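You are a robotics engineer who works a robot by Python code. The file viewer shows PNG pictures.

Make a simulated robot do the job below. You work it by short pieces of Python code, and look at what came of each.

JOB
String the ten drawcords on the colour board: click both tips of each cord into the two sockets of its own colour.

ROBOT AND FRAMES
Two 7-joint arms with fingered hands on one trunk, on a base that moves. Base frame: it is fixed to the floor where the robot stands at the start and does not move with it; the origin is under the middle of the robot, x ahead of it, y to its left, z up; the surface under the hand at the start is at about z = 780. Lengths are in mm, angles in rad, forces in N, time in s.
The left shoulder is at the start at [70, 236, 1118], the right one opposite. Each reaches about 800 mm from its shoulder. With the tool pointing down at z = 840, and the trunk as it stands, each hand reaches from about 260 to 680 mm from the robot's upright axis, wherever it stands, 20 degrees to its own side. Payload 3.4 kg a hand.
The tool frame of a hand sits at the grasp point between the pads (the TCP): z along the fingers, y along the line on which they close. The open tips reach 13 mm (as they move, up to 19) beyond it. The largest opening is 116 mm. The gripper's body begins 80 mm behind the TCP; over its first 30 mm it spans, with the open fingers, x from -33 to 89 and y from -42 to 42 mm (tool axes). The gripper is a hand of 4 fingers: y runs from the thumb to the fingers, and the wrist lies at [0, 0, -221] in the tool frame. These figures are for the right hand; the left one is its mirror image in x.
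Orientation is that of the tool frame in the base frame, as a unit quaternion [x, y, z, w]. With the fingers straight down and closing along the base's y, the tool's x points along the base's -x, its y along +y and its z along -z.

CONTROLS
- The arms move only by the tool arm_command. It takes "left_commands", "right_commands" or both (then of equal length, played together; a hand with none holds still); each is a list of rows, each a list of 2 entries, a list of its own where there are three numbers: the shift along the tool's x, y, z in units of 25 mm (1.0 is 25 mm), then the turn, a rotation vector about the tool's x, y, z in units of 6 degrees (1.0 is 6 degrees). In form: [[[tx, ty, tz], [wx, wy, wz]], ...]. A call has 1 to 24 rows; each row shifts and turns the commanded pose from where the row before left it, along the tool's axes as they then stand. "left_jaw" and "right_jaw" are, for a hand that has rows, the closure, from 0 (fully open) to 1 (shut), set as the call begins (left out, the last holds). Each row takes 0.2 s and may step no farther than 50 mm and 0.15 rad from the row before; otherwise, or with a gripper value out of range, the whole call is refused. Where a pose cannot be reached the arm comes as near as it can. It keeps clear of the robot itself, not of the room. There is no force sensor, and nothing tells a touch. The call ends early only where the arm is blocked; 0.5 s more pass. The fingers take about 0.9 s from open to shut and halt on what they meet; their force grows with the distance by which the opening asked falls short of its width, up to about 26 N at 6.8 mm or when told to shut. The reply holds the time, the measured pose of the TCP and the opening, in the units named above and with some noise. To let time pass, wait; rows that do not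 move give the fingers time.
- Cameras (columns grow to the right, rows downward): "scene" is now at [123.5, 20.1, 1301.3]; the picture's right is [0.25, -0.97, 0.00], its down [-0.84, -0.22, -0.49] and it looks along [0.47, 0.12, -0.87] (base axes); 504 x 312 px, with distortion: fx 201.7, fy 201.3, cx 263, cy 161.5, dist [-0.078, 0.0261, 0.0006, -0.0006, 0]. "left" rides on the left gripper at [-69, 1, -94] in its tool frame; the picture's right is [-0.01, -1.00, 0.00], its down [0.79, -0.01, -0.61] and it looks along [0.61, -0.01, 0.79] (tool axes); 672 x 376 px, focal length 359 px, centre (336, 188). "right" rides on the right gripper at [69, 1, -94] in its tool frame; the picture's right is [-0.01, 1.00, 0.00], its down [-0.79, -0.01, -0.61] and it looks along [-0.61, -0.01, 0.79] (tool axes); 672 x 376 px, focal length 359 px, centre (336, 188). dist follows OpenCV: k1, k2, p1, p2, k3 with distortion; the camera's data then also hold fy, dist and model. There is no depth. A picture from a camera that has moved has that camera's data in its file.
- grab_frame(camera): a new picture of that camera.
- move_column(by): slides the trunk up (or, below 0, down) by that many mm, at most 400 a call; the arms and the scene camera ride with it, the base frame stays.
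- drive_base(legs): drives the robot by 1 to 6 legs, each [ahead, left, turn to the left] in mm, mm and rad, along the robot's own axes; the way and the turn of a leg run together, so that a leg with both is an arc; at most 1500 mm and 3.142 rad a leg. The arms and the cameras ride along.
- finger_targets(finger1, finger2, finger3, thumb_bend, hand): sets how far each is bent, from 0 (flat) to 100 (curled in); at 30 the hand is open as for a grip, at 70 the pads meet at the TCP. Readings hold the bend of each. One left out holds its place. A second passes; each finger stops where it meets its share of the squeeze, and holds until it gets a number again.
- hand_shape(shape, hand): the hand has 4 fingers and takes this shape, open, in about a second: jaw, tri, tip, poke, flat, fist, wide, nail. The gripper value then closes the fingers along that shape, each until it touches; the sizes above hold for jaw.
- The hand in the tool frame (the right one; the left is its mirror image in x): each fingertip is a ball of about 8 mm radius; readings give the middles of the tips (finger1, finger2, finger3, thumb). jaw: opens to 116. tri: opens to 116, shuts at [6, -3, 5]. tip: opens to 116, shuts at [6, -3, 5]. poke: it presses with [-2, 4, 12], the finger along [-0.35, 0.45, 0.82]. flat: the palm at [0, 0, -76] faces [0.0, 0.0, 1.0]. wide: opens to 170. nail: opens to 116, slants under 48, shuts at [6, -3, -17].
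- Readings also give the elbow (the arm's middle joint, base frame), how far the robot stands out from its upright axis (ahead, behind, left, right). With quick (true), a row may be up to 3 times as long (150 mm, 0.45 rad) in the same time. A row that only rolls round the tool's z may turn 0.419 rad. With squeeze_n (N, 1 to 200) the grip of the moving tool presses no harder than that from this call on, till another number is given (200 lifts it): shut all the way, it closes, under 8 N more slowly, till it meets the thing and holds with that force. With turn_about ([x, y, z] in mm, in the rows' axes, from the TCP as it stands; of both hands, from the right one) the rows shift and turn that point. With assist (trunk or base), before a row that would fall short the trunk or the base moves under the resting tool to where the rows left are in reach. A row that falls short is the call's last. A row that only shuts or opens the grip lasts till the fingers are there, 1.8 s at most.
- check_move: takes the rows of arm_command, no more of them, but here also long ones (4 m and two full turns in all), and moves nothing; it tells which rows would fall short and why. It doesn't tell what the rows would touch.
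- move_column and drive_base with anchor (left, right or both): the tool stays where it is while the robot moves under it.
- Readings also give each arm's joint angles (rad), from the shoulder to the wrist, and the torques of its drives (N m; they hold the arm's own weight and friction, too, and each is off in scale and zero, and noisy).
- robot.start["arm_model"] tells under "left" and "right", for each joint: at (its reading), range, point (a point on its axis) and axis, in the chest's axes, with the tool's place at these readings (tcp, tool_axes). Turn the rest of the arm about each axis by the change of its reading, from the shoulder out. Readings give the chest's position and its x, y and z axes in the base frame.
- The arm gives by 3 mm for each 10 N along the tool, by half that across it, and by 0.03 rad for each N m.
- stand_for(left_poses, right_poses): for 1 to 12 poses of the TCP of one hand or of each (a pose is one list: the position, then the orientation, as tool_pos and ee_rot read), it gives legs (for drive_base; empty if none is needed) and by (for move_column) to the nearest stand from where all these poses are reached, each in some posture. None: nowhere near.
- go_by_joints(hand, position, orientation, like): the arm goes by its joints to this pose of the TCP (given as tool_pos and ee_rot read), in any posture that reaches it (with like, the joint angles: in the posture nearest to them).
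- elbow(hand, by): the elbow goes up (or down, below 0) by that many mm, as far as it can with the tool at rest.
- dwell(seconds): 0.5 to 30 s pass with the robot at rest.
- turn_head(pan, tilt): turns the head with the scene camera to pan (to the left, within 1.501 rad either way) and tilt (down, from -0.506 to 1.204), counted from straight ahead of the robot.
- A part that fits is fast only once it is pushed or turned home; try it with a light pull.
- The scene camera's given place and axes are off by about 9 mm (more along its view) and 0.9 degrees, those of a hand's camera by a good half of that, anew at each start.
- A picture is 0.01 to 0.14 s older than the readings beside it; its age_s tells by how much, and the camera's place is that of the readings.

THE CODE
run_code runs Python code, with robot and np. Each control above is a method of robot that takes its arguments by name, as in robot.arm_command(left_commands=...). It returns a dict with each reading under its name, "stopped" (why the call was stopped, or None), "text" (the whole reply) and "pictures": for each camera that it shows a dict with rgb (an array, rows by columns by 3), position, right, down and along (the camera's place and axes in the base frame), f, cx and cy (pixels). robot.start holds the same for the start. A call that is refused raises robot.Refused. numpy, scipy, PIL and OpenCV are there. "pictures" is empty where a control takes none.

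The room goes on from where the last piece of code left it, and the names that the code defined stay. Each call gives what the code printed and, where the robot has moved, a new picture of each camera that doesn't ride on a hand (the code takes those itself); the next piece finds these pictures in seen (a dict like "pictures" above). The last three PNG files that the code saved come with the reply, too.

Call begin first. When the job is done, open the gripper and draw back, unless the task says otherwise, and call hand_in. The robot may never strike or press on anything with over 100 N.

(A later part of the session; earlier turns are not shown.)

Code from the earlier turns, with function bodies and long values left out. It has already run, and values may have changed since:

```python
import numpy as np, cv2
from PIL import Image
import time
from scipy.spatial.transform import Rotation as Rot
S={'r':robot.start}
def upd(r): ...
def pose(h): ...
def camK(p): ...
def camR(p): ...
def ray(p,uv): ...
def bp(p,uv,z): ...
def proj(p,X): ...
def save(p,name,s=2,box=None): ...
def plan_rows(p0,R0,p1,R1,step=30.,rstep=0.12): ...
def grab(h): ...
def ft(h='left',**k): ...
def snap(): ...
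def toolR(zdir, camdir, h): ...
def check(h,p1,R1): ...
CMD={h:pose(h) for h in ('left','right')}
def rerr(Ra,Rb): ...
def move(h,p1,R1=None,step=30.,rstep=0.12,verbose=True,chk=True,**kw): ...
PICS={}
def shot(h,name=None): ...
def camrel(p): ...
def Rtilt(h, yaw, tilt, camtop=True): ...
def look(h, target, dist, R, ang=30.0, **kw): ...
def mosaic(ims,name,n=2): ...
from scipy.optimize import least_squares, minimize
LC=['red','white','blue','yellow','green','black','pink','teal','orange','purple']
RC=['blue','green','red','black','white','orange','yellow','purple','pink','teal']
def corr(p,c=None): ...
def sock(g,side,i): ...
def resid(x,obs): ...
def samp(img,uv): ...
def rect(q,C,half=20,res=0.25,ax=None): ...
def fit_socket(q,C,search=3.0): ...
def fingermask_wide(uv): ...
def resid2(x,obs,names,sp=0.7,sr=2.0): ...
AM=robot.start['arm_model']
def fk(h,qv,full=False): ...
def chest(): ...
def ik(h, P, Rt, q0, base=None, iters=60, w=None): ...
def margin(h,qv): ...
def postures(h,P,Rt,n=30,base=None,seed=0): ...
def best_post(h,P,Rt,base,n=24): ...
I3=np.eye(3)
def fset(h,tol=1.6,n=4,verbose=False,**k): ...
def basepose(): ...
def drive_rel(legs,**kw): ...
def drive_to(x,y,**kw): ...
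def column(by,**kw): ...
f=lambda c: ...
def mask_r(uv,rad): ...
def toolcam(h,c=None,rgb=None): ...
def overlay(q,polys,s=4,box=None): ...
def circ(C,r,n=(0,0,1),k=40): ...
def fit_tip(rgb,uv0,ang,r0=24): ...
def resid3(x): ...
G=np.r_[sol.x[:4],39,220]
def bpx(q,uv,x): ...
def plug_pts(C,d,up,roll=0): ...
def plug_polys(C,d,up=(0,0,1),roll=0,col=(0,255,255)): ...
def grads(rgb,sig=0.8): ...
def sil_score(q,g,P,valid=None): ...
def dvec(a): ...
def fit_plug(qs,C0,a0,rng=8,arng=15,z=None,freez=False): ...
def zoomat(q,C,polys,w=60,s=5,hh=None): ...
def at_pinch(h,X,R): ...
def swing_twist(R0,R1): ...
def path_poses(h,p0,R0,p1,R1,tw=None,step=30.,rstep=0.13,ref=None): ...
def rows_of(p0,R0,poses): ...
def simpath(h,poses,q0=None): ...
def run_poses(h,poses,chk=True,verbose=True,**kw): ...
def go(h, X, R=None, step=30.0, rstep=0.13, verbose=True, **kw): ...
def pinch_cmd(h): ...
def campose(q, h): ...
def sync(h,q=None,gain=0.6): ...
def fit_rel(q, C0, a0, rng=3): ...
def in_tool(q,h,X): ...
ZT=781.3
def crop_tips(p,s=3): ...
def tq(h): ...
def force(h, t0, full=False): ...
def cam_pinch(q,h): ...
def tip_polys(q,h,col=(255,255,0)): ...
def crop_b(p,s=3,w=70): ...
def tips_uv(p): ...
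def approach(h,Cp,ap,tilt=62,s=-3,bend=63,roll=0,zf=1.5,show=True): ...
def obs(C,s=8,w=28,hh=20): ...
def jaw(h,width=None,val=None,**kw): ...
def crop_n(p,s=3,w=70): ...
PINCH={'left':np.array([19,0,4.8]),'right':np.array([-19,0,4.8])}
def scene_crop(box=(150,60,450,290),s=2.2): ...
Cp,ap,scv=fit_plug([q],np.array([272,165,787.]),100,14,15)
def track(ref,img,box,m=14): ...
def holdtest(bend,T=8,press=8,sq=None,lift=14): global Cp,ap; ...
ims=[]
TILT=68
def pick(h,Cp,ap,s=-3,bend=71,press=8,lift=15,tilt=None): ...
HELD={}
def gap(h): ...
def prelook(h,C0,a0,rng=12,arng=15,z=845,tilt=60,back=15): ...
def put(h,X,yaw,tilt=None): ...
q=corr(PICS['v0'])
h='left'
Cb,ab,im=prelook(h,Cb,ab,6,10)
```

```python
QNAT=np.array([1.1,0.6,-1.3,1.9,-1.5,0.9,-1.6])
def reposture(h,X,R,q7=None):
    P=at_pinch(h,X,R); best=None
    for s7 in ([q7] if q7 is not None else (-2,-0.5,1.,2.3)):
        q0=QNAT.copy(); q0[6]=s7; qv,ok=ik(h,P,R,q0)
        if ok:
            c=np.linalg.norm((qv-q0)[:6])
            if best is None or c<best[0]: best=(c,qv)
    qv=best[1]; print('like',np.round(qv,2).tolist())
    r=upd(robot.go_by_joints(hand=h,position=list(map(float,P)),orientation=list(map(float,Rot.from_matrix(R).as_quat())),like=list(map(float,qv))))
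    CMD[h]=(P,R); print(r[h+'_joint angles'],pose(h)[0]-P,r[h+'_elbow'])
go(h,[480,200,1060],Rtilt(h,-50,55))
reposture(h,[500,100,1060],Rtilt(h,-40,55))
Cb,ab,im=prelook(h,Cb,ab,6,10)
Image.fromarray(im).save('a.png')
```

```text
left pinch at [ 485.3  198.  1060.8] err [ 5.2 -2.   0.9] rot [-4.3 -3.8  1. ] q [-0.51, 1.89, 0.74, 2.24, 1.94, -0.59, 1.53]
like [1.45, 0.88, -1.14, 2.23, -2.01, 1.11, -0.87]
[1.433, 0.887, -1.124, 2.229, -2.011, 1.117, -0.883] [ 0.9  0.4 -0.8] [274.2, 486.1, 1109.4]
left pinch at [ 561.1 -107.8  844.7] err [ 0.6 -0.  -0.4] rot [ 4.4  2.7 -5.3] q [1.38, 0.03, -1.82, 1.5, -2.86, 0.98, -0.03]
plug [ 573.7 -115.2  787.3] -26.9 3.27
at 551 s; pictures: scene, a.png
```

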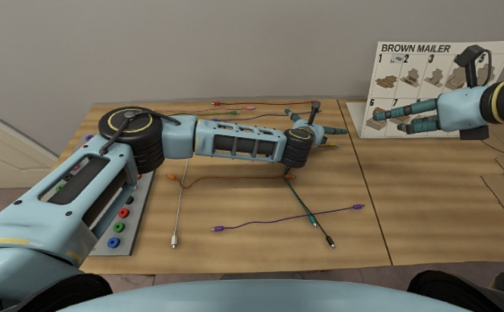

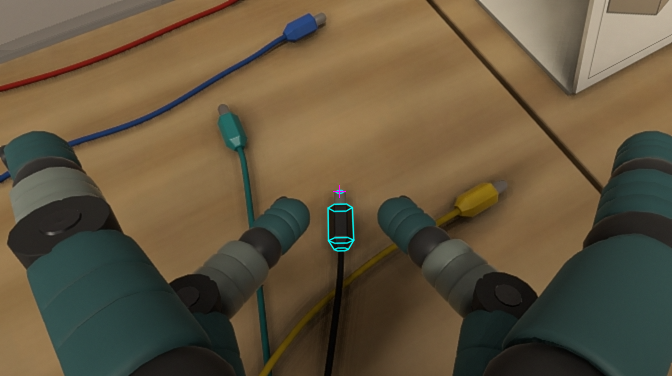

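```python
r=upd(robot.elbow(hand=h,by=-70)); print(r[h+'_joint angles'],r[h+'_elbow'])
p0,p1=pick(h,Cb,ab)
ims=[crop_b(p0),crop_b(p1)]
if gap(h)>22.5:
    go(h,[545,-120,830],Rtilt(h,-45,TILT),step=15); ims.append(crop_b(shot(h)))
    go(h,[480,-150,825],Rtilt(h,-70,TILT),step=15); ims.append(crop_b(shot(h))); print(gap(h))
mosaic(ims,'a.png',4)
save(shot(h),'b.png',1.5)
```

```text
[1.377, 0.026, -1.82, 1.492, -2.861, 0.977, -0.03] [348.8, 269.8, 1059.1]
CHECK: left hand would fall short: row 2 (row 2: joint 2, 3, 5 at its end (1 is at the shoulder); short by 3.0 mm and 0.0 rad; another posture of the arm reaches the last pose; with assist the robot looks for a place from which the rows are in reach)
Traceback (most recent call last):
  File "code49", line 5, in pick
    X,Rg,t0,Cp,ap,p=approach(h,Cp,ap,tilt=tilt,s=s,zf=1.5)
                    ~~~~~~~~^^^^^^^^^^^^^^^^^^^^^^^^^^^^^^
  File "code34", line 14, in approach
    X=pinch_cmd(h)+(C2+s*d-pc)*[1,1,0]; X[2]=795+abs(np.sin(np.radians(roll)))*18; go(h,X,Rg,step=6,verbose=False)
                                                                                   ~~^^^^^^^^^^^^^^^^^^^^^^^^^^^^^
  File "code25", line 51, in go
    return run_poses(h,poses,verbose=verbose,**kw)
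  File "code25", line 34, in run_poses
    if 'every row is in reach' not in c['text']: print('CHECK:',c['text'].split('\n')[0]); raise RuntimeError('unreachable')
                                                                                           ^^^^^^^^^^^^^^^^^^^^^^^^^^^^^^^^^
RuntimeError: unreachable
at 556 s; pictures: scene
```

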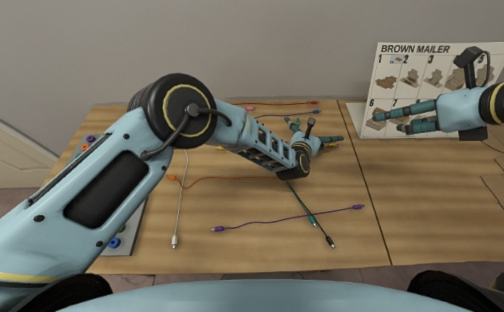

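```python
print(S['r'][h+'_joint angles'],pinch_cmd(h))
go(h,pinch_cmd(h)+[-10,0,120],step=20)
for X,yw in (([572,-114,790],-27),([480,-150,790],-70)):
    R=Rtilt(h,yw,TILT)
    for m,qv,el in postures(h,at_pinch(h,X,R),R,40)[:8]: print(round(m,2),np.round(qv,2).tolist(),el)
    print()
```

```text
[1.733, -0.391, -2.52, 1.349, -2.862, 0.873, 0.88] [ 572.2 -114.5  806.4]
left pinch at [ 560.3 -113.3  925.4] err [-1.9  1.2 -1. ] rot [0.2 0.4 2.7] q [1.92, -0.13, -2.16, 1.62, -2.71, 0.94, 0.5]
0.33 [0.64, -0.05, -1.2, 1.31, -0.4, -0.78, 2.67] [250.4 246.6 909.7]
0.33 [0.64, -0.05, -1.2, 1.31, -0.4, -0.78, 2.67] [250.3 246.4 909.7]
0.31 [0.65, -0.04, -1.22, 1.31, -0.39, -0.79, 2.69] [253.  247.7 911.6]
0.29 [0.67, -0.04, -1.25, 1.31, -0.38, -0.79, 2.71] [257.  249.4 914.7]
0.23 [1.35, -0.1, -2.07, 1.31, -0.0, -0.92, -2.77] [ 339.8  234.3 1048.1]
0.22 [1.33, -0.09, -2.06, 1.31, -0.01, -0.92, -2.79] [ 339.3  236.  1045. ]
0.21 [0.41, -0.18, -0.91, 1.31, 2.65, 0.68, -0.79] [201.9 215.9 885.6]
0.21 [1.48, -0.19, -2.25, 1.31, 0.09, -0.91, -2.58] [ 341.9  213.  1079.8]

0.61 [1.07, 0.2, -1.7, 1.45, 0.33, -0.16, 2.38] [318.5 313.8 988. ]
0.59 [0.76, 0.19, -1.32, 1.45, -2.24, 0.34, -1.7] [274.  309.4 928.6]
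0.54 [0.63, 0.14, -1.16, 1.45, -2.21, 0.44, -1.9] [251.4 298.9 907.3]
0.53 [0.61, 0.13, -1.13, 1.45, -2.21, 0.46, -1.92] [247.4 296.6 904.1]
0.52 [0.88, 0.21, -1.46, 1.45, -2.34, 0.26, -1.47] [292.1 314.4 949.3]
0.39 [0.4, -0.01, -0.86, 1.45, -2.26, 0.64, -2.2] [203.6 263.1 877.4]
0.35 [1.3, 0.14, -1.99, 1.45, 2.51, 0.2, 0.48] [ 341.6  298.4 1038.3]
0.35 [0.35, -0.06, -0.78, 1.45, -2.29, 0.69, -2.26] [191.7 251.2 873.1]
at 557 s; pictures: scene
```

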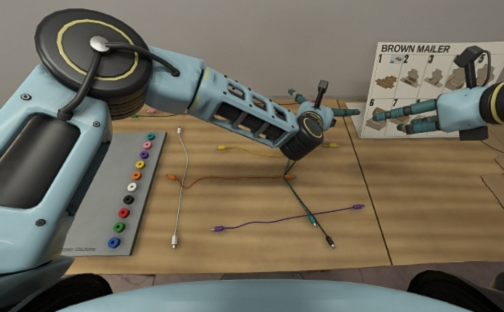

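```python
def ik2(h,P,Rt,q0,base,iters=25,ns=0.25):
    c,Rc=base; Pl=Rc.T@(np.array(P)-c)+np.array([-2.4,-2.6,2.5]); Rl=Rc.T@Rt
    rg=np.array(AM[h]['range']); lo=rg[:,0]+0.02; hi=rg[:,1]-0.02; qv=np.clip(np.array(q0,float),lo,hi)
    for it in range(iters):
        p,R,pts,ax=fk(h,qv,True)
        e=np.r_[(Pl-p)/300,cv2.Rodrigues(Rl@R.T)[0].ravel()]
        if np.linalg.norm(e)<4e-3 and it>0: return qv,True,(Rc@pts[3]+c)
        J=np.r_[np.cross(ax,p-pts).T/300,ax.T]; Jp=J.T@np.linalg.inv(J@J.T+5e-4*np.eye(6))
        g=np.maximum(0,0.6-(qv-lo))-np.maximum(0,0.6-(hi-qv)); g[0]+=0.15*(1.1-qv[0])
        dq=Jp@e+((np.eye(7)-Jp@J)@g*ns if it<3 else 0); m=np.abs(dq).max()
        if m>0.4: dq*=0.4/m
        qv=np.clip(qv+dq,lo,hi)
    return qv,False,None
def base_ok(x,y): return x<=-85 or (60<=y<=420 and x<=BXMAX)
BXMAX=30
def eval_path(h,keys,base,q0):
    X,R=keys[0]; qv,ok,el=ik2(h,at_pinch(h,X,R),R,q0,base,60)
    if not ok: return -9,None
    for _ in range(4): qv,ok,el=ik2(h,at_pinch(h,X,R),R,qv,base)
    if not ok: return -9,None
    qs=qv.copy(); W=np.array([1,1,1,1,1,1,1.3]); 
    def sc(qv,el):
        m=margin(h,qv)*W; m[3]=min((qv[3]-0.5),(2.513-qv[3])*1.5); return min(m.min(),(el[2]-900)/100)
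    worst=sc(qv,el)
    for (X0,R0),(X1,R1) in zip(keys[:-1],keys[1:]):
        sw,t0=swing_twist(R0,R1); best=(-9,None)
        for tw in ([t0] if abs(t0)<1.2 else [t0,t0-np.sign(t0)*2*np.pi]):
            qq=qv.copy(); w=9
            for P,R in path_poses(h,at_pinch(h,X0,R0),R0,at_pinch(h,X1,R1),R1,tw,90,0.45):
                qq,ok,el=ik2(h,P,R,qq,base)
                if not ok: w=-9; break
                w=min(w,sc(qq,el))
            if w>best[0]: best=(w,qq)
        worst=min(worst,best[0]); qv=best[1]
        if qv is None: return -9,None
    return worst,qs
def plan(h,keys,xs=(-200,-90,-30,25),ys=range(-200,801,80),czs=(1118,),top=4,flip=False):
    out=[]; cen=np.mean([k[0] for k in keys],0); sy=236 if h=='left' else -236
    for cz in czs:
        for x in xs:
            for y in ys:
                if not base_ok(x,y): continue
                if any(np.linalg.norm(at_pinch(h,X,R)-221*R[:,2]-[x+67,y+sy,cz])>575 for X,R in keys): continue
                best=(-9,None)
                for s7 in (-1.8,1.2):
                    for fl in ((0,1) if flip else (0,)):
                        q0=QNAT.copy(); q0[6]=s7
                        if fl: q0[4]=0.3; q0[5]=-0.8
                        r_=eval_path(h,keys,(np.array([x,y,cz]),I3),q0)
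                        if r_[0]>best[0]: best=r_
                if best[0]>-9: out.append((best[0],x,y,cz,best[1]))
    out.sort(key=lambda o:-o[0])
    for o in out[:top]: print('  %.2f base(%d,%d) cz %d'%o[:4],np.round(o[4],1).tolist())
    return out
def drive_safe(x,y,**kw):
    b=basepose()
    inside=lambda yy:55<=yy<=425
    if not(inside(b[1]) and inside(y)):
        if b[0]>-80: drive_to(-90,b[1],**kw)
        if x>-80: drive_to(-90,y,**kw)
    if np.hypot(*(basepose()[:2]-[x,y]))>12: drive_to(x,y,**kw)
t=time.time()
keys=[([572,-114,790],Rtilt(h,-27,TILT)),([480,-150,790],Rtilt(h,-70,TILT))]
pl=plan(h,keys,ys=range(-280,200,60),flip=True,top=6); print(time.time()-t)
```

```text
0.40 base(-90,-40) cz 1118 [1.4, 0.1, -2.1, 1.1, -0.1, -0.6, -2.7]
  0.32 base(-90,-100) cz 1118 [1.4, 0.3, -2.1, 1.3, -0.2, -0.6, -2.7]
  0.26 base(-90,20) cz 1118 [1.3, -0.1, -2.1, 0.9, 0.0, -0.5, -2.7]
  0.21 base(25,80) cz 1118 [1.3, -0.2, -2.1, 1.2, 0.0, -0.9, -2.8]
  0.21 base(-90,-160) cz 1118 [1.4, 0.5, -2.0, 1.4, -0.3, -0.5, -2.7]
  0.20 base(-90,-280) cz 1118 [0.7, 0.7, -1.0, 1.5, 0.5, -0.2, 2.1]
0.9223852157592773
at 557 s; pictures: none, as the robot has not moved
```

```python
def to_posture(h,X,R,qlike,force_=False):
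    P=at_pinch(h,X,R); qv,ok,el=ik2(h,P,R,qlike,chest(),60)
    if not ok: raise RuntimeError('no ik')
    # is the same family reached by plain rows?
    p0,R0=CMD[h]; sw,t0=swing_twist(R0,R)
    if not force_:
        for tw in (t0,t0-np.sign(t0)*2*np.pi):
            poses=path_poses(h,p0,R0,P,R,tw); w,qe=simpath(h,poses)
            if w>0.1 and np.abs(qe-qv)[[4,6]].max()<1.2 and np.abs(qe-qv)[:3].max()<0.8:
                try: return run_poses(h,poses)
                except RuntimeError as e:
                    if 'stopped' in str(e): raise
    assert pinch_cmd(h)[2]>930 and X[2]>930
    r=upd(robot.go_by_joints(hand=h,position=list(map(float,P)),orientation=list(map(float,Rot.from_matrix(R).as_quat())),like=list(map(float,qv))))
    CMD[h]=(P,R); print('by joints',np.round(r[h+'_joint angles'],2).tolist(),pose(h)[0]-P)
go(h,[520,-60,1000],Rtilt(h,-35,60))
drive_safe(-90,-40)
to_posture(h,[520,-90,980],Rtilt(h,-27,60),pl[0][4])
Cb,ab,im=prelook(h,Cb,ab,6,10)
p0,p1=pick(h,Cb,ab)
ims=[crop_b(p0),crop_b(p1)]
if gap(h)>22.5:
    go(h,[545,-120,830],Rtilt(h,-45,TILT),step=15); ims.append(crop_b(shot(h)))
    go(h,[480,-150,825],Rtilt(h,-70,TILT),step=15); ims.append(crop_b(shot(h))); print(gap(h))
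mosaic(ims,'a.png',4)
save(shot(h),'b.png',1.5)
```

```text
left pinch at [518.3 -61.5 999.1] err [-1.8 -1.5 -0.9] rot [ 1.  -3.4  1.8] q [2.23, 0.15, -2.12, 1.95, -2.42, 0.72, 0.28]
base [-86.2, 55.9, 0.002] cmd-meas [array([4.5, 0.9, 3. ]), array([-1.5,  4.5,  3.1])]
base [-89.6, -40.8, 0.006] cmd-meas [array([6.5, 2.1, 1.3]), array([-0. ,  5.5,  3.3])]
by joints [2.14, 0.22, -2.25, 1.72, 0.7, -0.58, -2.94] [ 0.  -0.3 -1.3]
left pinch at [ 560.3 -109.7  844.5] err [ 0.1 -1.3 -0.6] rot [-0.9  2.2 -5.1] q [1.71, 0.08, -2.25, 1.35, 0.36, -0.55, -2.81]
plug [ 574.1 -116.3  787.3] -27.2 3.16
touch at 784.4 F 2.5 plug [ 572.4 -115.   787.3] -26.5 plug-pinch [ 2.1 -0.3  0.1]
press 7.7 gap 23.6 [[19.0, 11.7, 5.0], [18.6, -11.9, 5.0]]
left pinch at [ 545.9 -120.8  831. ] err [ 0.8 -0.8  1. ] rot [-1.5 -3.   0.4] q [1.49, 0.26, -2.08, 1.33, -0.4, -0.3, -2.56]
left pinch at [ 481.4 -151.1  826.4] err [ 1.4 -1.2  1.4] rot [ 5.8 -0.7  2. ] q [1.2, 0.37, -1.64, 1.31, -0.77, 0.24, -2.74]
22.299999999999997
at 584 s; pictures: scene, a.png, b.png
```

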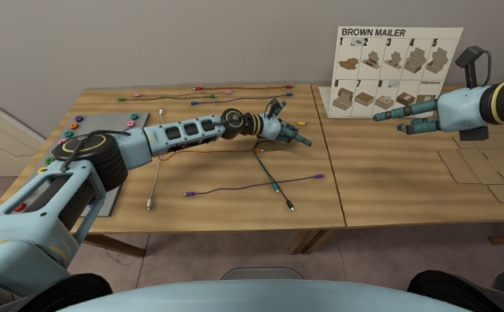

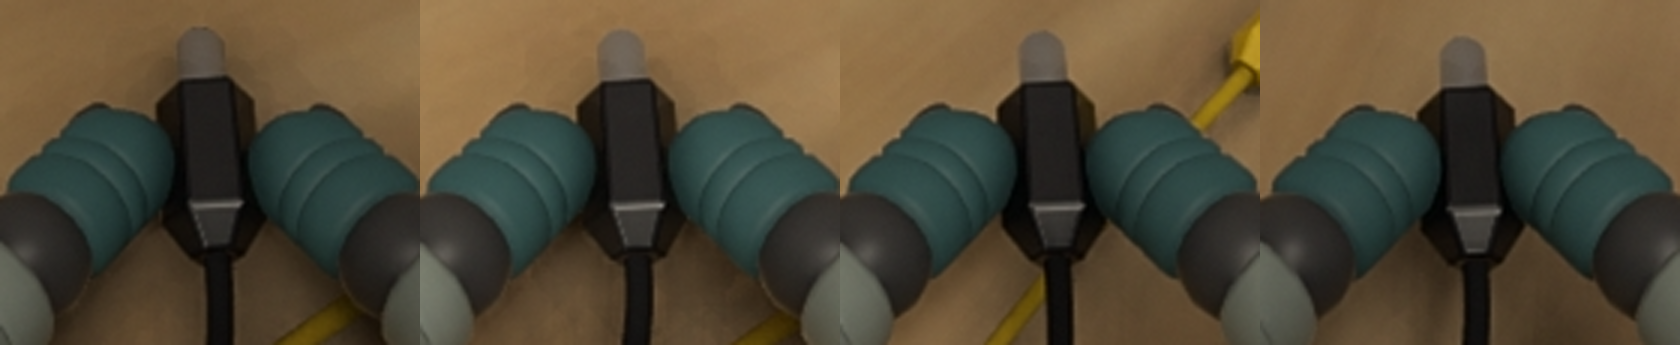

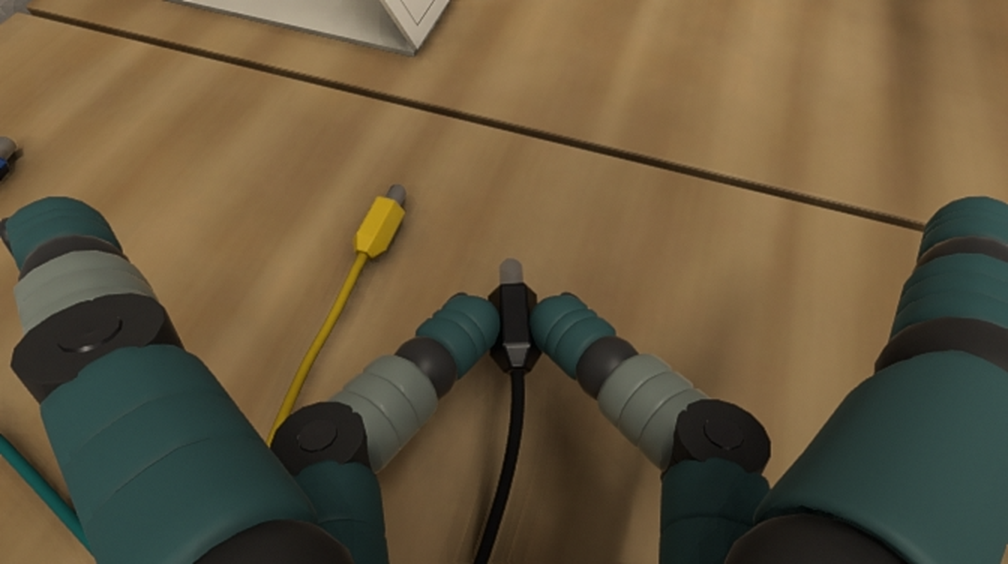

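```python
print(gap(h))
put(h,[480,-150],-70)
go(h,[470,-100,960],Rtilt(h,-60,55))
go(h,[430,120,1050],Rtilt(h,-60,55))
drive_safe(-20,200)
ps=shot('scene'); save(ps,'a.png',2.5)
```

```text
22.299999999999997
left pinch at [470.9 -98.  962.2] err [0.8 2.  2.2] rot [-2.  -5.4  6.6] q [2.13, 0.36, -2.31, 1.71, -0.76, 0.09, -1.88]
left pinch at [ 428.9  122.3 1051.2] err [-1.2  2.3  1.2] rot [-1.2 -5.9  5.1] q [2.26, 1.2, -2.13, 1.94, -0.84, 0.7, -2.17]
base [-87.9, 192.6, -0.006] cmd-meas [array([ 2.2, -9.8, -2. ]), array([-1.2, -0.7,  2.3])]
base [-19.2, 202.9, 0.001] cmd-meas [array([ 4.8, -4.7, -2.9]), array([1.3, 4.3, 2. ])]
at 595 s; pictures: scene, a.png
```

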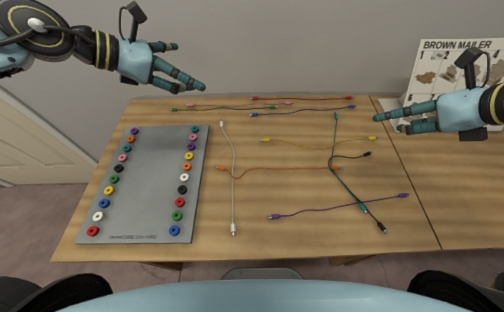

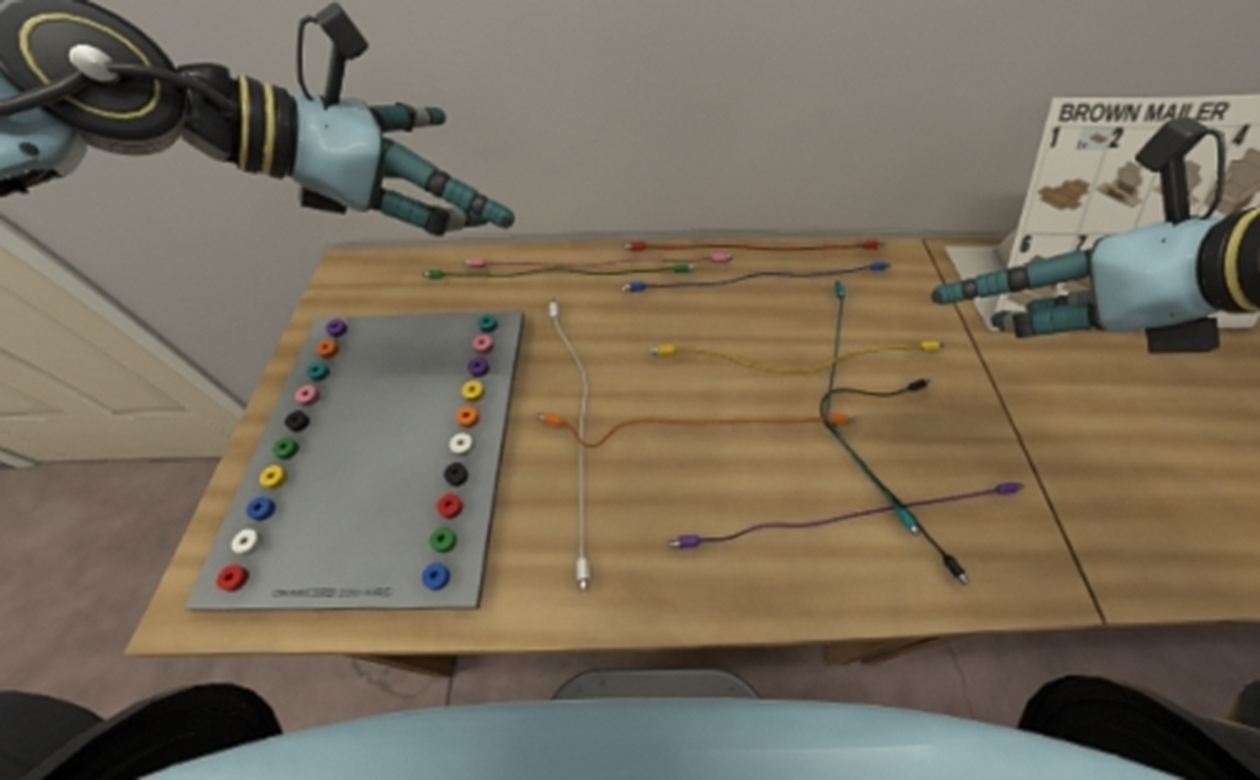

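```python
h='right'
fset('left',finger2=15,finger3=15)
Rl=Rtilt('left',-90,45,False)
to_posture('left',[535,350,960],Rl,np.array([1.1,0.6,-1.3,1.9,-1.5,0.9,1.0]))
to_posture(h,[500,100,960],Rtilt(h,92,60),np.array([1.1,0.6,-1.3,1.9,-1.5,0.9,-2.2]))
Cp,ap,im=prelook(h,[539,190,787],95)
go('left',[537,275,840],Rl,step=20); go('left',[537,265,815],Rl,step=10)
res=[];ims=[]
def tipz(ql,Xg):
    out=[]
    for sg in (-1,1):
        Xs=np.array(Xg)+[sg*17.7,0,0]; uv0=proj(ql,Xs)[0]; uc=proj(ql,Xg)[0]
        ang=0 if uv0[0]<uc[0] else 180
        im=ql['rgb']; rad=8*359/np.linalg.norm(Xs-ql['position'])
        x=fit_tip2(im,uv0,ang,rad); o,dd=ray(ql,x[:2]); out.append((o+dd*(Xg[1]-o[1])/dd[1])[2])
    return np.array(out)
def fit_tip2(rgb,uv0,ang,r0):
    g=grads(rgb,0.7); th=np.radians(ang+np.linspace(-80,80,40)); cs=np.c_[np.cos(th),np.sin(th)]
    def f(x):
        uv=x[:2]+cs*r0; gg=samp(g[0],uv)*cs[:,:1]+samp(g[1],uv)*cs[:,1:]
        return -np.sqrt(np.linalg.norm(gg,axis=1)).mean()
    b=min((f(uv0+[a,c]),a,c) for a in np.arange(-5,5.1,.5) for c in np.arange(-6,6.1,.5)); x=uv0+b[1:]
    return minimize(f,x,method='Nelder-Mead',options=dict(initial_simplex=np.vstack([x,x+np.eye(2)*0.4]),xatol=0.02)).x
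ql0=None
for tl in (68,73):
    X,Rg,t0,Cp,ap,p=approach(h,Cp,ap,tilt=tl,s=-3,zf=1.5)
    for k in range(4):
        F=force(h,t0); pl_=shot('left'); ql=corr(pl_)
        Xg=Cp-3*dvec(np.radians(ap))+[0,0,2]
        print(tl,'F',round(F,1),'tip z',np.round(tipz(ql,Xg),2).tolist(),tq(h)-t0)
        if k in(0,2,3): ims.append(zoomat(ql,Cp+[0,0,3],[],40,6,24)[::-1,::-1])
        if k<3: X[2]-=2.2; go(h,X,Rg,verbose=False)
    go(h,X+[0,0,20],Rg,verbose=False)
mosaic(ims,'a.png',3)
```

```text
by joints [1.23, 0.82, -1.08, 1.32, -1.14, 1.4, 0.42] [-0.3 -0.  -0.1]
right pinch at [496.   99.  958.9] err [-4.1 -1.1 -1.1] rot [ 5.5 -2.6  9.3] q [0.91, 0.75, -0.71, 1.53, -1.15, 1.36, -2.64]
right pinch at [539.5 173.4 843.7] err [-0.9 -1.8 -1.3] rot [ 4.4 -4.3  8.2] q [0.92, 0.4, -0.85, 1.07, -1.27, 1.3, -2.94]
plug [541.2 187.8 787.3] 95.2 4.0
left pinch at [536.1 277.4 839.8] err [-0.9  2.4 -0.2] rot [ 1.8  2.1 -2.4] q [1.06, 0.64, -1.17, 1.24, -1.25, 1.16, 0.35]
left pinch at [535.7 266.  815.9] err [-1.3  1.   0.9] rot [ 0.5  3.4 -2.9] q [1.03, 0.59, -1.18, 1.19, -1.26, 1.12, 0.32]
CHECK: right hand would fall short: row 2, 3 (row 2: joint 7 at its end (1 is at the shoulder); short by 9.0 mm and 0.035 rad; another posture of the arm reaches the last pose; with assist the robot looks for a place from which the rows are in reach)
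Traceback (most recent call last):
  File "code56", line 27, in <module>
    X,Rg,t0,Cp,ap,p=approach(h,Cp,ap,tilt=tl,s=-3,zf=1.5)
                    ~~~~~~~~^^^^^^^^^^^^^^^^^^^^^^^^^^^^^
  File "code34", line 10, in approach
    go(h,X,Rg,step=15,verbose=False)
    ~~^^^^^^^^^^^^^^^^^^^^^^^^^^^^^^
  File "code25", line 51, in go
    return run_poses(h,poses,verbose=verbose,**kw)
  File "code25", line 34, in run_poses
    if 'every row is in reach' not in c['text']: print('CHECK:',c['text'].split('\n')[0]); raise RuntimeError('unreachable')
                                                                                           ^^^^^^^^^^^^^^^^^^^^^^^^^^^^^^^^^
RuntimeError: unreachable
at 609 s; pictures: scene
```

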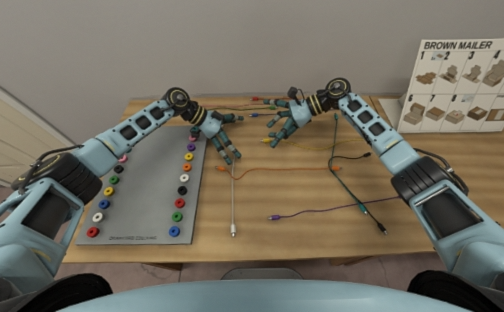

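```python
def Rins(h,side,dyaw=0,tilt=None):
    yaw=np.degrees(G[3])+(90 if side=='R' else -90)+dyaw
    return Rtilt(h,yaw,90-(tilt or TILT),False)
def sk(side,col): return sock(G,side,(LC if side=='L' else RC).index(col))
keys=[([541,185,790],Rtilt(h,95,70)),([520,300,880],Rtilt(h,95,70)),(sk('R','yellow')+[0,0,50],Rins(h,'R')),(sk('R','yellow')+[0,0,10],Rins(h,'R'))]
pl=plan(h,keys,ys=range(0,420,60),czs=(1118,1040,1200),top=8)
```

```text
0.03 base(25,300) cz 1200 [0.9, 0.5, -1.4, 0.6, -0.5, 1.3, 2.6]
  0.03 base(25,180) cz 1118 [1.1, 0.5, -1.5, 1.1, -0.5, 0.9, 2.9]
  0.03 base(25,240) cz 1118 [1.0, 0.6, -1.5, 1.1, -0.5, 1.1, 2.9]
  0.03 base(25,300) cz 1118 [1.0, 0.7, -1.4, 1.1, -0.5, 1.2, 2.9]
  0.03 base(25,180) cz 1040 [1.5, 0.6, -1.9, 1.3, -0.1, 0.9, 2.9]
  0.03 base(25,240) cz 1040 [1.4, 0.7, -1.8, 1.3, -0.2, 1.0, 2.9]
  0.03 base(25,240) cz 1200 [0.9, 0.4, -1.4, 0.7, -0.5, 1.2, 2.7]
at 609 s; pictures: none, as the robot has not moved
```

```python
SEEDS=[(-1.5,.9,-1.8),(-1.5,.9,1.2),(1.7,-1,0.2),(1.7,-1,-2.2),(1.7,-1,2.2),(0.2,-0.8,2.3),(0.2,-0.8,-2.3),(0.2,-0.8,0.),(-2.4,.9,0.),(2.4,.9,0.)]
def plan(h,keys,xs=(-200,-90,-30,25),ys=range(-200,801,60),czs=(1118,),top=4):
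    out=[]; sy=236 if h=='left' else -236
    for cz in czs:
        for x in xs:
            for y in ys:
                if not base_ok(x,y): continue
                if any(np.linalg.norm(at_pinch(h,X,R)-221*R[:,2]-[x+67,y+sy,cz])>575 for X,R in keys): continue
                best=(-9,None)
                for sd in SEEDS:
                    q0=QNAT.copy(); q0[4:]=sd
                    r_=eval_path(h,keys,(np.array([x,y,cz]),I3),q0)
                    if r_[0]>best[0]: best=r_
                if best[0]>-9: out.append((best[0],x,y,cz,best[1]))
    out.sort(key=lambda o:-o[0])
    for o in out[:top]: print('  %.2f base(%d,%d) cz %d'%o[:4],np.round(o[4],1).tolist())
    return out
t=time.time(); pl=plan(h,keys,ys=range(0,421,60),czs=(1118,1040),top=8); print(time.time()-t)
```

```text
0.57 base(25,300) cz 1118 [0.8, 0.6, -0.9, 1.1, 2.2, -1.3, -0.1]
  0.46 base(25,360) cz 1118 [0.7, 0.7, -0.8, 1.0, 2.2, -1.5, -0.2]
  0.41 base(25,420) cz 1040 [1.0, 0.9, -1.0, 1.0, 2.5, -1.5, -0.1]
  0.37 base(25,360) cz 1040 [0.9, 0.9, -1.1, 1.2, 2.4, -1.4, -0.1]
  0.35 base(25,240) cz 1118 [0.8, 0.6, -1.1, 1.1, 2.3, -1.2, -0.1]
  0.33 base(-30,300) cz 1040 [1.1, 0.6, -1.1, 0.9, 2.3, -1.4, -0.1]
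  0.29 base(25,300) cz 1040 [0.9, 0.8, -1.1, 1.3, 2.4, -1.2, 0.0]
  0.26 base(25,420) cz 1118 [0.9, 0.7, -0.9, 0.8, 2.3, -1.6, -0.3]
7.328048467636108
at 609 s; pictures: none, as the robot has not moved
```

```python
go('left',[520,330,900],Rl,step=25,verbose=False); go('left',[470,480,980],Rl,verbose=False)
go(h,[480,50,1000],Rtilt(h,80,55),verbose=False)
drive_safe(25,300)
to_posture(h,[520,120,980],Rtilt(h,95,60),pl[0][4])
Cp,ap,im=prelook(h,Cp,ap)
go('left',[537,330,900],Rl,step=25,verbose=False); go('left',[537,275,840],Rl,step=20,verbose=False); sync('left',None,0.8); go('left',[537,265,816],Rl,step=10)
ims=[]
for tl in (68,73):
    X,Rg,t0,Cp,ap,p=approach(h,Cp,ap,tilt=tl,s=-3,zf=1.5)
    for k in range(4):
        F=force(h,t0); pl_=shot('left'); ql=corr(pl_)
        Xg=Cp-3*dvec(np.radians(ap))+[0,0,2]
        print(tl,'F',round(F,1),'tip z',np.round(tipz(ql,Xg),2).tolist(),tq(h)-t0)
        if k in(0,2,3): ims.append(zoomat(ql,Cp+[0,0,3],[],40,6,24)[::-1,::-1])
        if k<3: X[2]-=2.2; go(h,X,Rg,verbose=False)
    go(h,X+[0,0,20],Rg,verbose=False)
mosaic(ims,'a.png',3)
```

```text
base [21.3, 294.4, -0.001] cmd-meas [array([-1.5, -4.1, -2.4]), array([-1.3, -5.9,  0.4])]
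by joints [1.0, 0.96, -0.8, 1.51, 2.22, -1.45, 0.36] [-0.5  1.3 -0.5]
right pinch at [543.1 171.8 843.6] err [ 0.6 -1.1 -1.4] rot [ 1.   3.  -2.3] q [0.84, 0.74, -0.89, 1.3, 2.07, -1.31, 0.14]
plug [541.8 185.1 787.3] 95.4 3.91
left pinch at [535.8 266.  817.4] err [-1.2  1.   1.4] rot [1.8 3.2 0.2] q [1.0, 0.51, -1.24, 1.4, -1.45, 0.98, 0.62]
touch at 786.0 F 1.7 plug [541.4 187.3 787.3] 94.7 plug-pinch [-1.7  2.9 -1.6]
68 F 1.7 tip z [788.36, 787.56] [-1.2  1.  -0.1 -0.9 -0.3  0.   0.1]
68 F 8.8 tip z [787.92, 787.59] [-3.7  1.9 -2.8 -1.7 -1.7  0.5  0.1]
68 F 15.7 tip z [787.83, 787.31] [-7.   2.5 -5.1 -3.9 -3.   0.7  0. ]
68 F 21.2 tip z [787.78, 787.22] [-9.5  2.8 -7.8 -4.6 -4.1  0.4  0. ]
touch at 786.8 F 1.7 plug [541.8 188.3 787.3] 95.9 plug-pinch [-0.2  4.2 -1.5]
73 F 1.7 tip z [787.96, 787.17] [-0.3  0.6 -1.2 -0.7 -0.3  0.1 -0. ]
73 F 7.9 tip z [787.73, 786.97] [-3.7  0.6 -3.7 -1.3 -1.6  0.1  0. ]
73 F 13.4 tip z [787.02, 786.23] [-7.5  1.2 -5.  -1.8 -2.7  0.3  0.1]
73 F 19.8 tip z [786.81, 786.24] [-8.3  1.9 -7.4 -3.8 -4.   0.7  0. ]
at 652 s; pictures: scene, a.png
```

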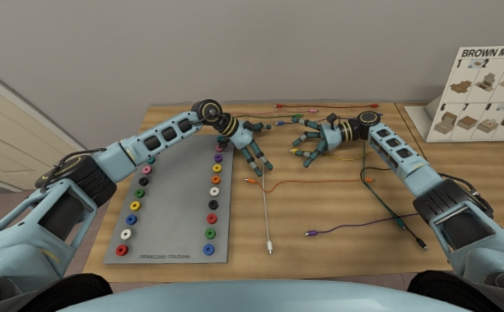

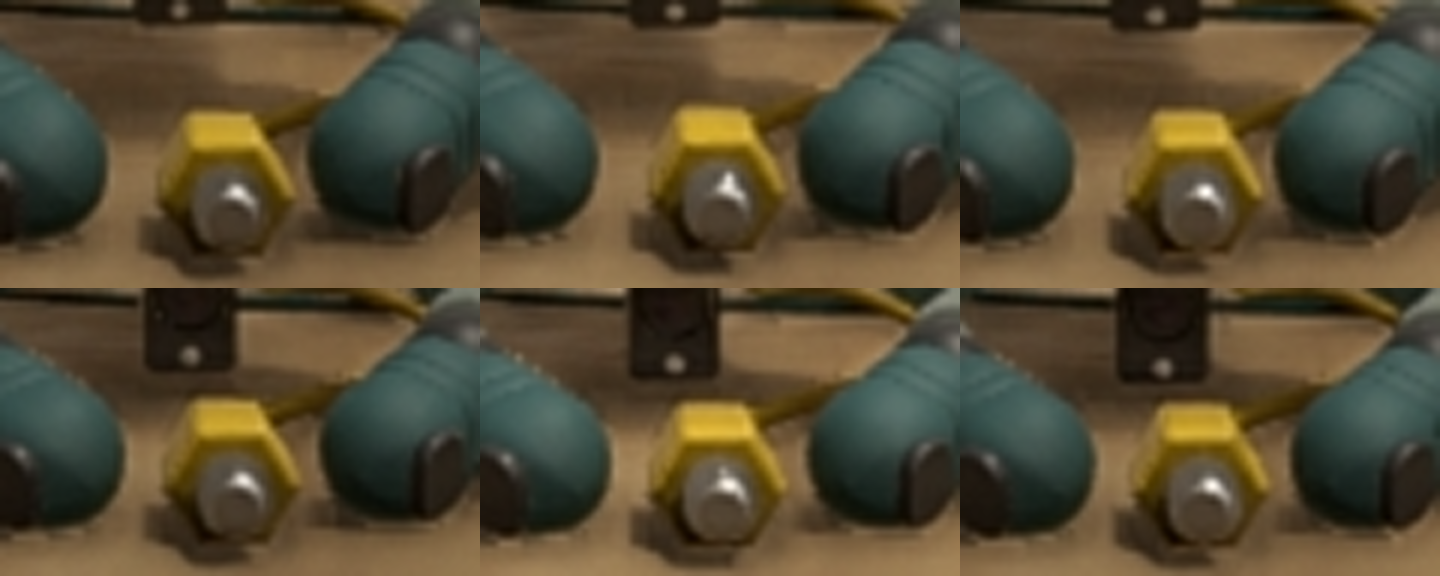

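```python
TILT=70
X,Rg,t0,Cp,ap,p=approach(h,Cp,ap,tilt=TILT,s=-3,zf=1.5)
upd(robot.finger_targets(hand=h,finger2=66,finger3=66))
X[2]-=max(0,(12-force(h,t0)))/3; go(h,X,Rg,verbose=False)
def ob(z): return zoomat(corr(shot('left')),np.r_[Cp[:2],z],[],32,6,22)[::-1,::-1]
ims=[]; im2=[]
ft(h,finger2=67,finger3=67); ft(h,finger2=68,finger3=68); print(force(h,t0)); ims.append(ob(790)); im2.append(crop_b(shot(h)))
go(h,X+[0,0,16],Rg,step=20,verbose=False); upd(robot.dwell(seconds=0.5)); ims.append(ob(802)); im2.append(crop_b(shot(h))); print(gap(h))
ft(h,finger2=70,finger3=70); ims.append(ob(802)); im2.append(crop_b(shot(h)))
ft(h,finger2=72,finger3=72); ims.append(ob(802)); im2.append(crop_b(shot(h)))
for k in range(2):
    for j in range(4): go(h,X+[0,0,20 if j%2==0 else 16],Rg,step=1.4,verbose=False,chk=False)
    ims.append(ob(802)); im2.append(crop_b(shot(h))); print(S['r']['clock'],gap(h))
mosaic(ims,'a.png',3); mosaic(im2,'b.png',3)
```

```text
touch at 786.8 F 5.8 plug [540.7 186.4 787.3] 95.1 plug-pinch [-1.3  3.9 -1.6]
{'finger2': 67, 'finger3': 67} [[18.4, 90.2, -9.9], [-18.4, 13.3, 5.7], [-18.9, -12.4, 4.8], [18.9, -90.8, -10.0]] [2.0, 66.0, 66.0, 3.0] 165.8
{'finger2': 68, 'finger3': 68} [[18.4, 90.2, -9.9], [-18.8, 12.8, 3.8], [-19.1, -14.1, 4.1], [18.9, -90.8, -10.0]] [2.0, 66.0, 66.0, 3.0] 165.8
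10.810935894864095
23.9
{'finger2': 70, 'finger3': 70} [[18.4, 90.2, -9.9], [-19.1, 11.9, 7.3], [-19.4, -14.0, 8.6], [18.9, -90.8, -10.0]] [2.0, 68.0, 65.0, 3.0] 165.8
{'finger2': 72, 'finger3': 72} [[18.4, 90.2, -9.9], [-18.6, 6.4, 3.8], [-19.0, -8.9, 5.5], [18.9, -90.8, -10.0]] [2.0, 71.0, 69.0, 3.0] 165.8
672.7 15.3
676.3 15.3
at 676 s; pictures: scene, a.png, b.png
```

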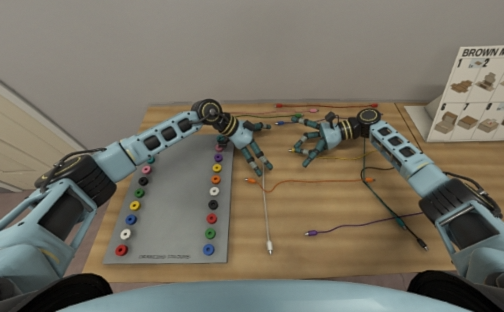

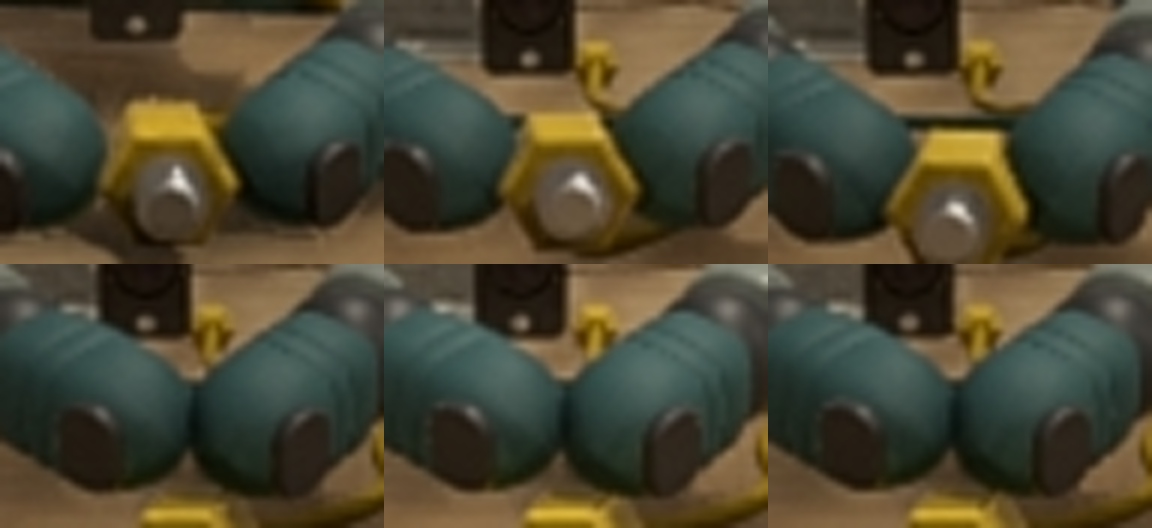

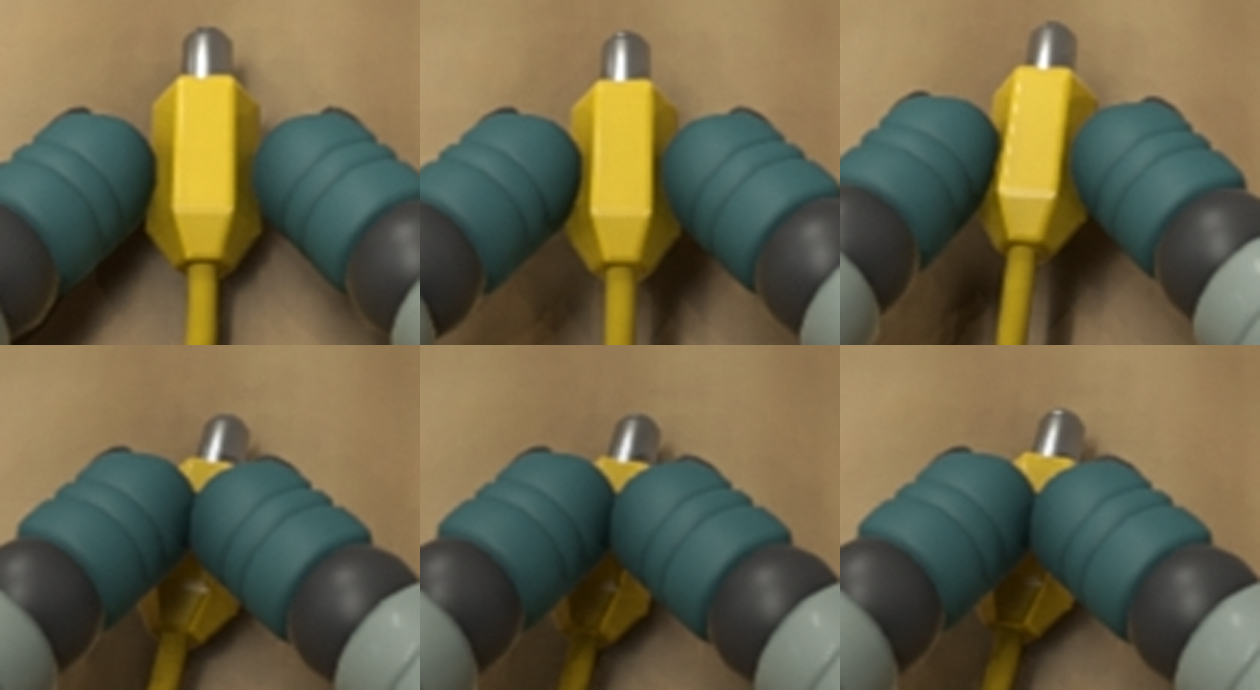

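```python
def pick(h,Cp,ap,s=-3,bend=69.5,press=12,lift=18,tilt=None):
    tilt=tilt or TILT
    X,Rg,t0,Cp,ap,p=approach(h,Cp,ap,tilt=tilt,s=s,zf=1.5)
    upd(robot.finger_targets(hand=h,finger2=66,finger3=66))
    X[2]-=max(0,(press-force(h,t0)))/3; go(h,X,Rg,verbose=False)
    upd(robot.finger_targets(hand=h,finger2=67,finger3=67))
    upd(robot.finger_targets(hand=h,finger2=bend,finger3=bend)); upd(robot.dwell(seconds=1.0)); F=force(h,t0)
    p0=shot(h); go(h,X+[0,0,lift],Rg,step=20,verbose=False); p1=shot(h)
    T=p1['tips']; print('press',round(F,1),'gap',round(T[1,1]-T[2,1],1),T[1:3].tolist())
    HELD[h]=dict(p0=p0,p1=p1,C=Cp,a=ap,R=Rg)
    return p0,p1
TILT=71
fset(h,finger2=61,finger3=61)
go(h,pinch_cmd(h)+[0,-10,25],verbose=False); p=shot(h); q=corr(p); Cp,ap,scv=fit_plug([q],Cp,ap,8,15); print(Cp,ap)
p0,p1=pick(h,Cp,ap)
ims=[ob(804)]; im2=[crop_b(p0),crop_b(p1)]
go('left',[537,350,850],Rl,step=25,verbose=False); im2.append(crop_b(shot(h)))
go(h,[535,200,860],step=20,verbose=False); im2.append(crop_b(shot(h))); print(gap(h))
go(h,[525,205,860],Rins(h,'R'),rstep=0.14); im2.append(crop_b(shot(h))); print(gap(h))
pl_=shot('left'); ph=shot(h)
mosaic(im2,'b.png',3); Image.fromarray(np.vstack([pl_['rgb'][::-1,::-1],ph['rgb'][::-1,::-1]])).resize((1008,1128),Image.LANCZOS).save('a.png')
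```

```text
[540.5 188.4 787.3] 84.11298036042925
touch at 787.6 F 2.7 plug [541.  187.4 787.3] 83.5 plug-pinch [ 0.6  2.3 -1.1]
press 11.7 gap 25.5 [[-19.1, 16.4, 6.5], [-19.2, -9.1, 4.8]]
24.7
right pinch at [526.1 204.7 858.9] err [ 1.  -0.3 -1.2] rot [ 2.4 -0.9 -4.6] q [1.08, 0.68, -1.07, 1.64, 1.42, -1.51, -2.32]
24.7
at 700 s; pictures: scene, b.png, a.png
```

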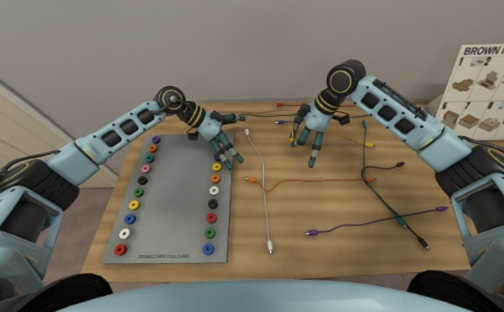

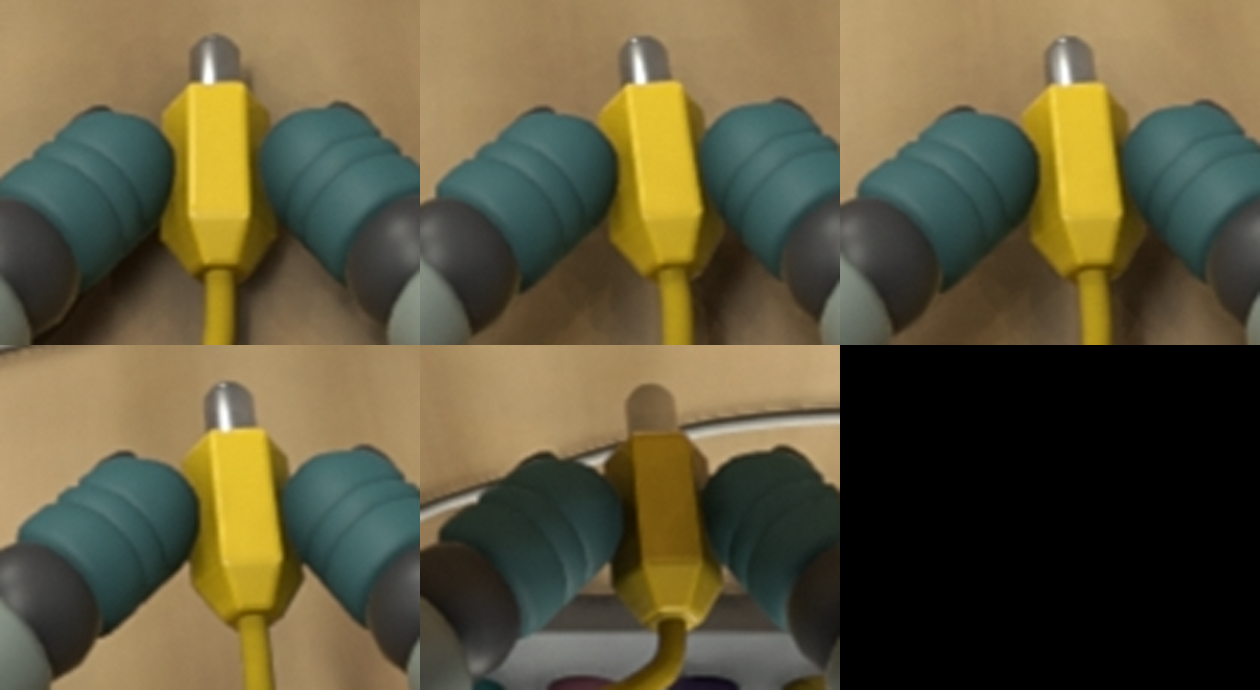

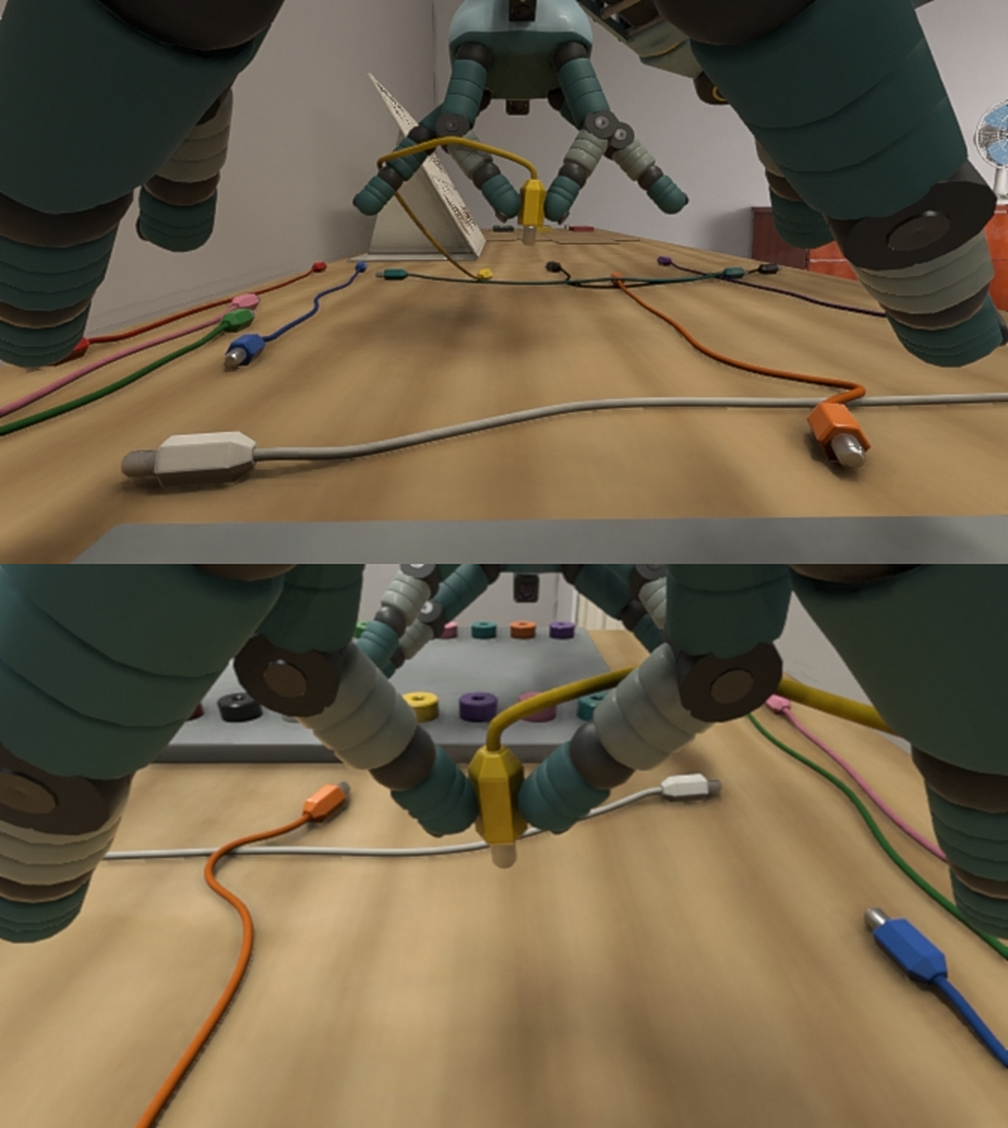

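```python
def observer(h,target,yaw,dist=215,elev=28,tilt=40,**kw):
    R=Rtilt(h,yaw,tilt,False); f=dvec(np.radians(yaw))
    cam=np.array(target,float)-f*dist+[0,0,dist*np.tan(np.radians(elev))]
    P=cam-R@toolcam(h)['position']
    return go(h,P+R@PINCH[h],R,**kw)
Sy=sk('R','yellow'); print(Sy)
go('left',[450,560,960],Rl,verbose=False)
ims=[]
go(h,[520,140,1040],step=25); ims.append(crop_b(shot(h))); s1=scene_crop()
go(h,[490,320,1050],step=20); ims.append(crop_b(shot(h))); s2=scene_crop(); print(gap(h))
observer('left',Sy+[0,0,10],-45)
go(h,Sy+[0,0,45],step=20); ims.append(crop_b(shot(h))); print(gap(h))
pl_=shot('left','i_l'); ph=shot(h,'i_r')
mosaic(ims,'b.png',3); Image.fromarray(np.vstack([pl_['rgb'][::-1,::-1],ph['rgb'][::-1,::-1]])).resize((1008,1128),Image.LANCZOS).save('a.png')
```

```text
[466.1 433.  805.3]
right pinch at [ 520.7  142.5 1038.3] err [ 0.6  2.5 -1.8] rot [ 0.8  0.7 -5.8] q [1.41, 0.77, -0.94, 1.6, 1.7, -1.85, -2.3]
right pinch at [ 491.2  321.4 1046.9] err [ 1.   1.4 -3.2] rot [ 1.  -1.9 -7.6] q [1.49, 0.35, -1.04, 1.57, 1.61, -1.76, -1.94]
24.7
CHECK: left hand would fall short: row 7 (row 7: joint 4 at its end (1 is at the shoulder); short by 7.0 mm and 0.052 rad; the last pose is in reach with the trunk moved by 50.0 mm; with assist the robot looks for a place from which the rows are in reach)
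Traceback (most recent call last):
  File "code62", line 12, in <module>
    observer('left',Sy+[0,0,10],-45)
    ~~~~~~~~^^^^^^^^^^^^^^^^^^^^^^^^
  File "code62", line 6, in observer
    return go(h,P+R@PINCH[h],R,**kw)
  File "code25", line 51, in go
    return run_poses(h,poses,verbose=verbose,**kw)
  File "code25", line 34, in run_poses
    if 'every row is in reach' not in c['text']: print('CHECK:',c['text'].split('\n')[0]); raise RuntimeError('unreachable')
                                                                                           ^^^^^^^^^^^^^^^^^^^^^^^^^^^^^^^^^
RuntimeError: unreachable
at 709 s; pictures: scene
```

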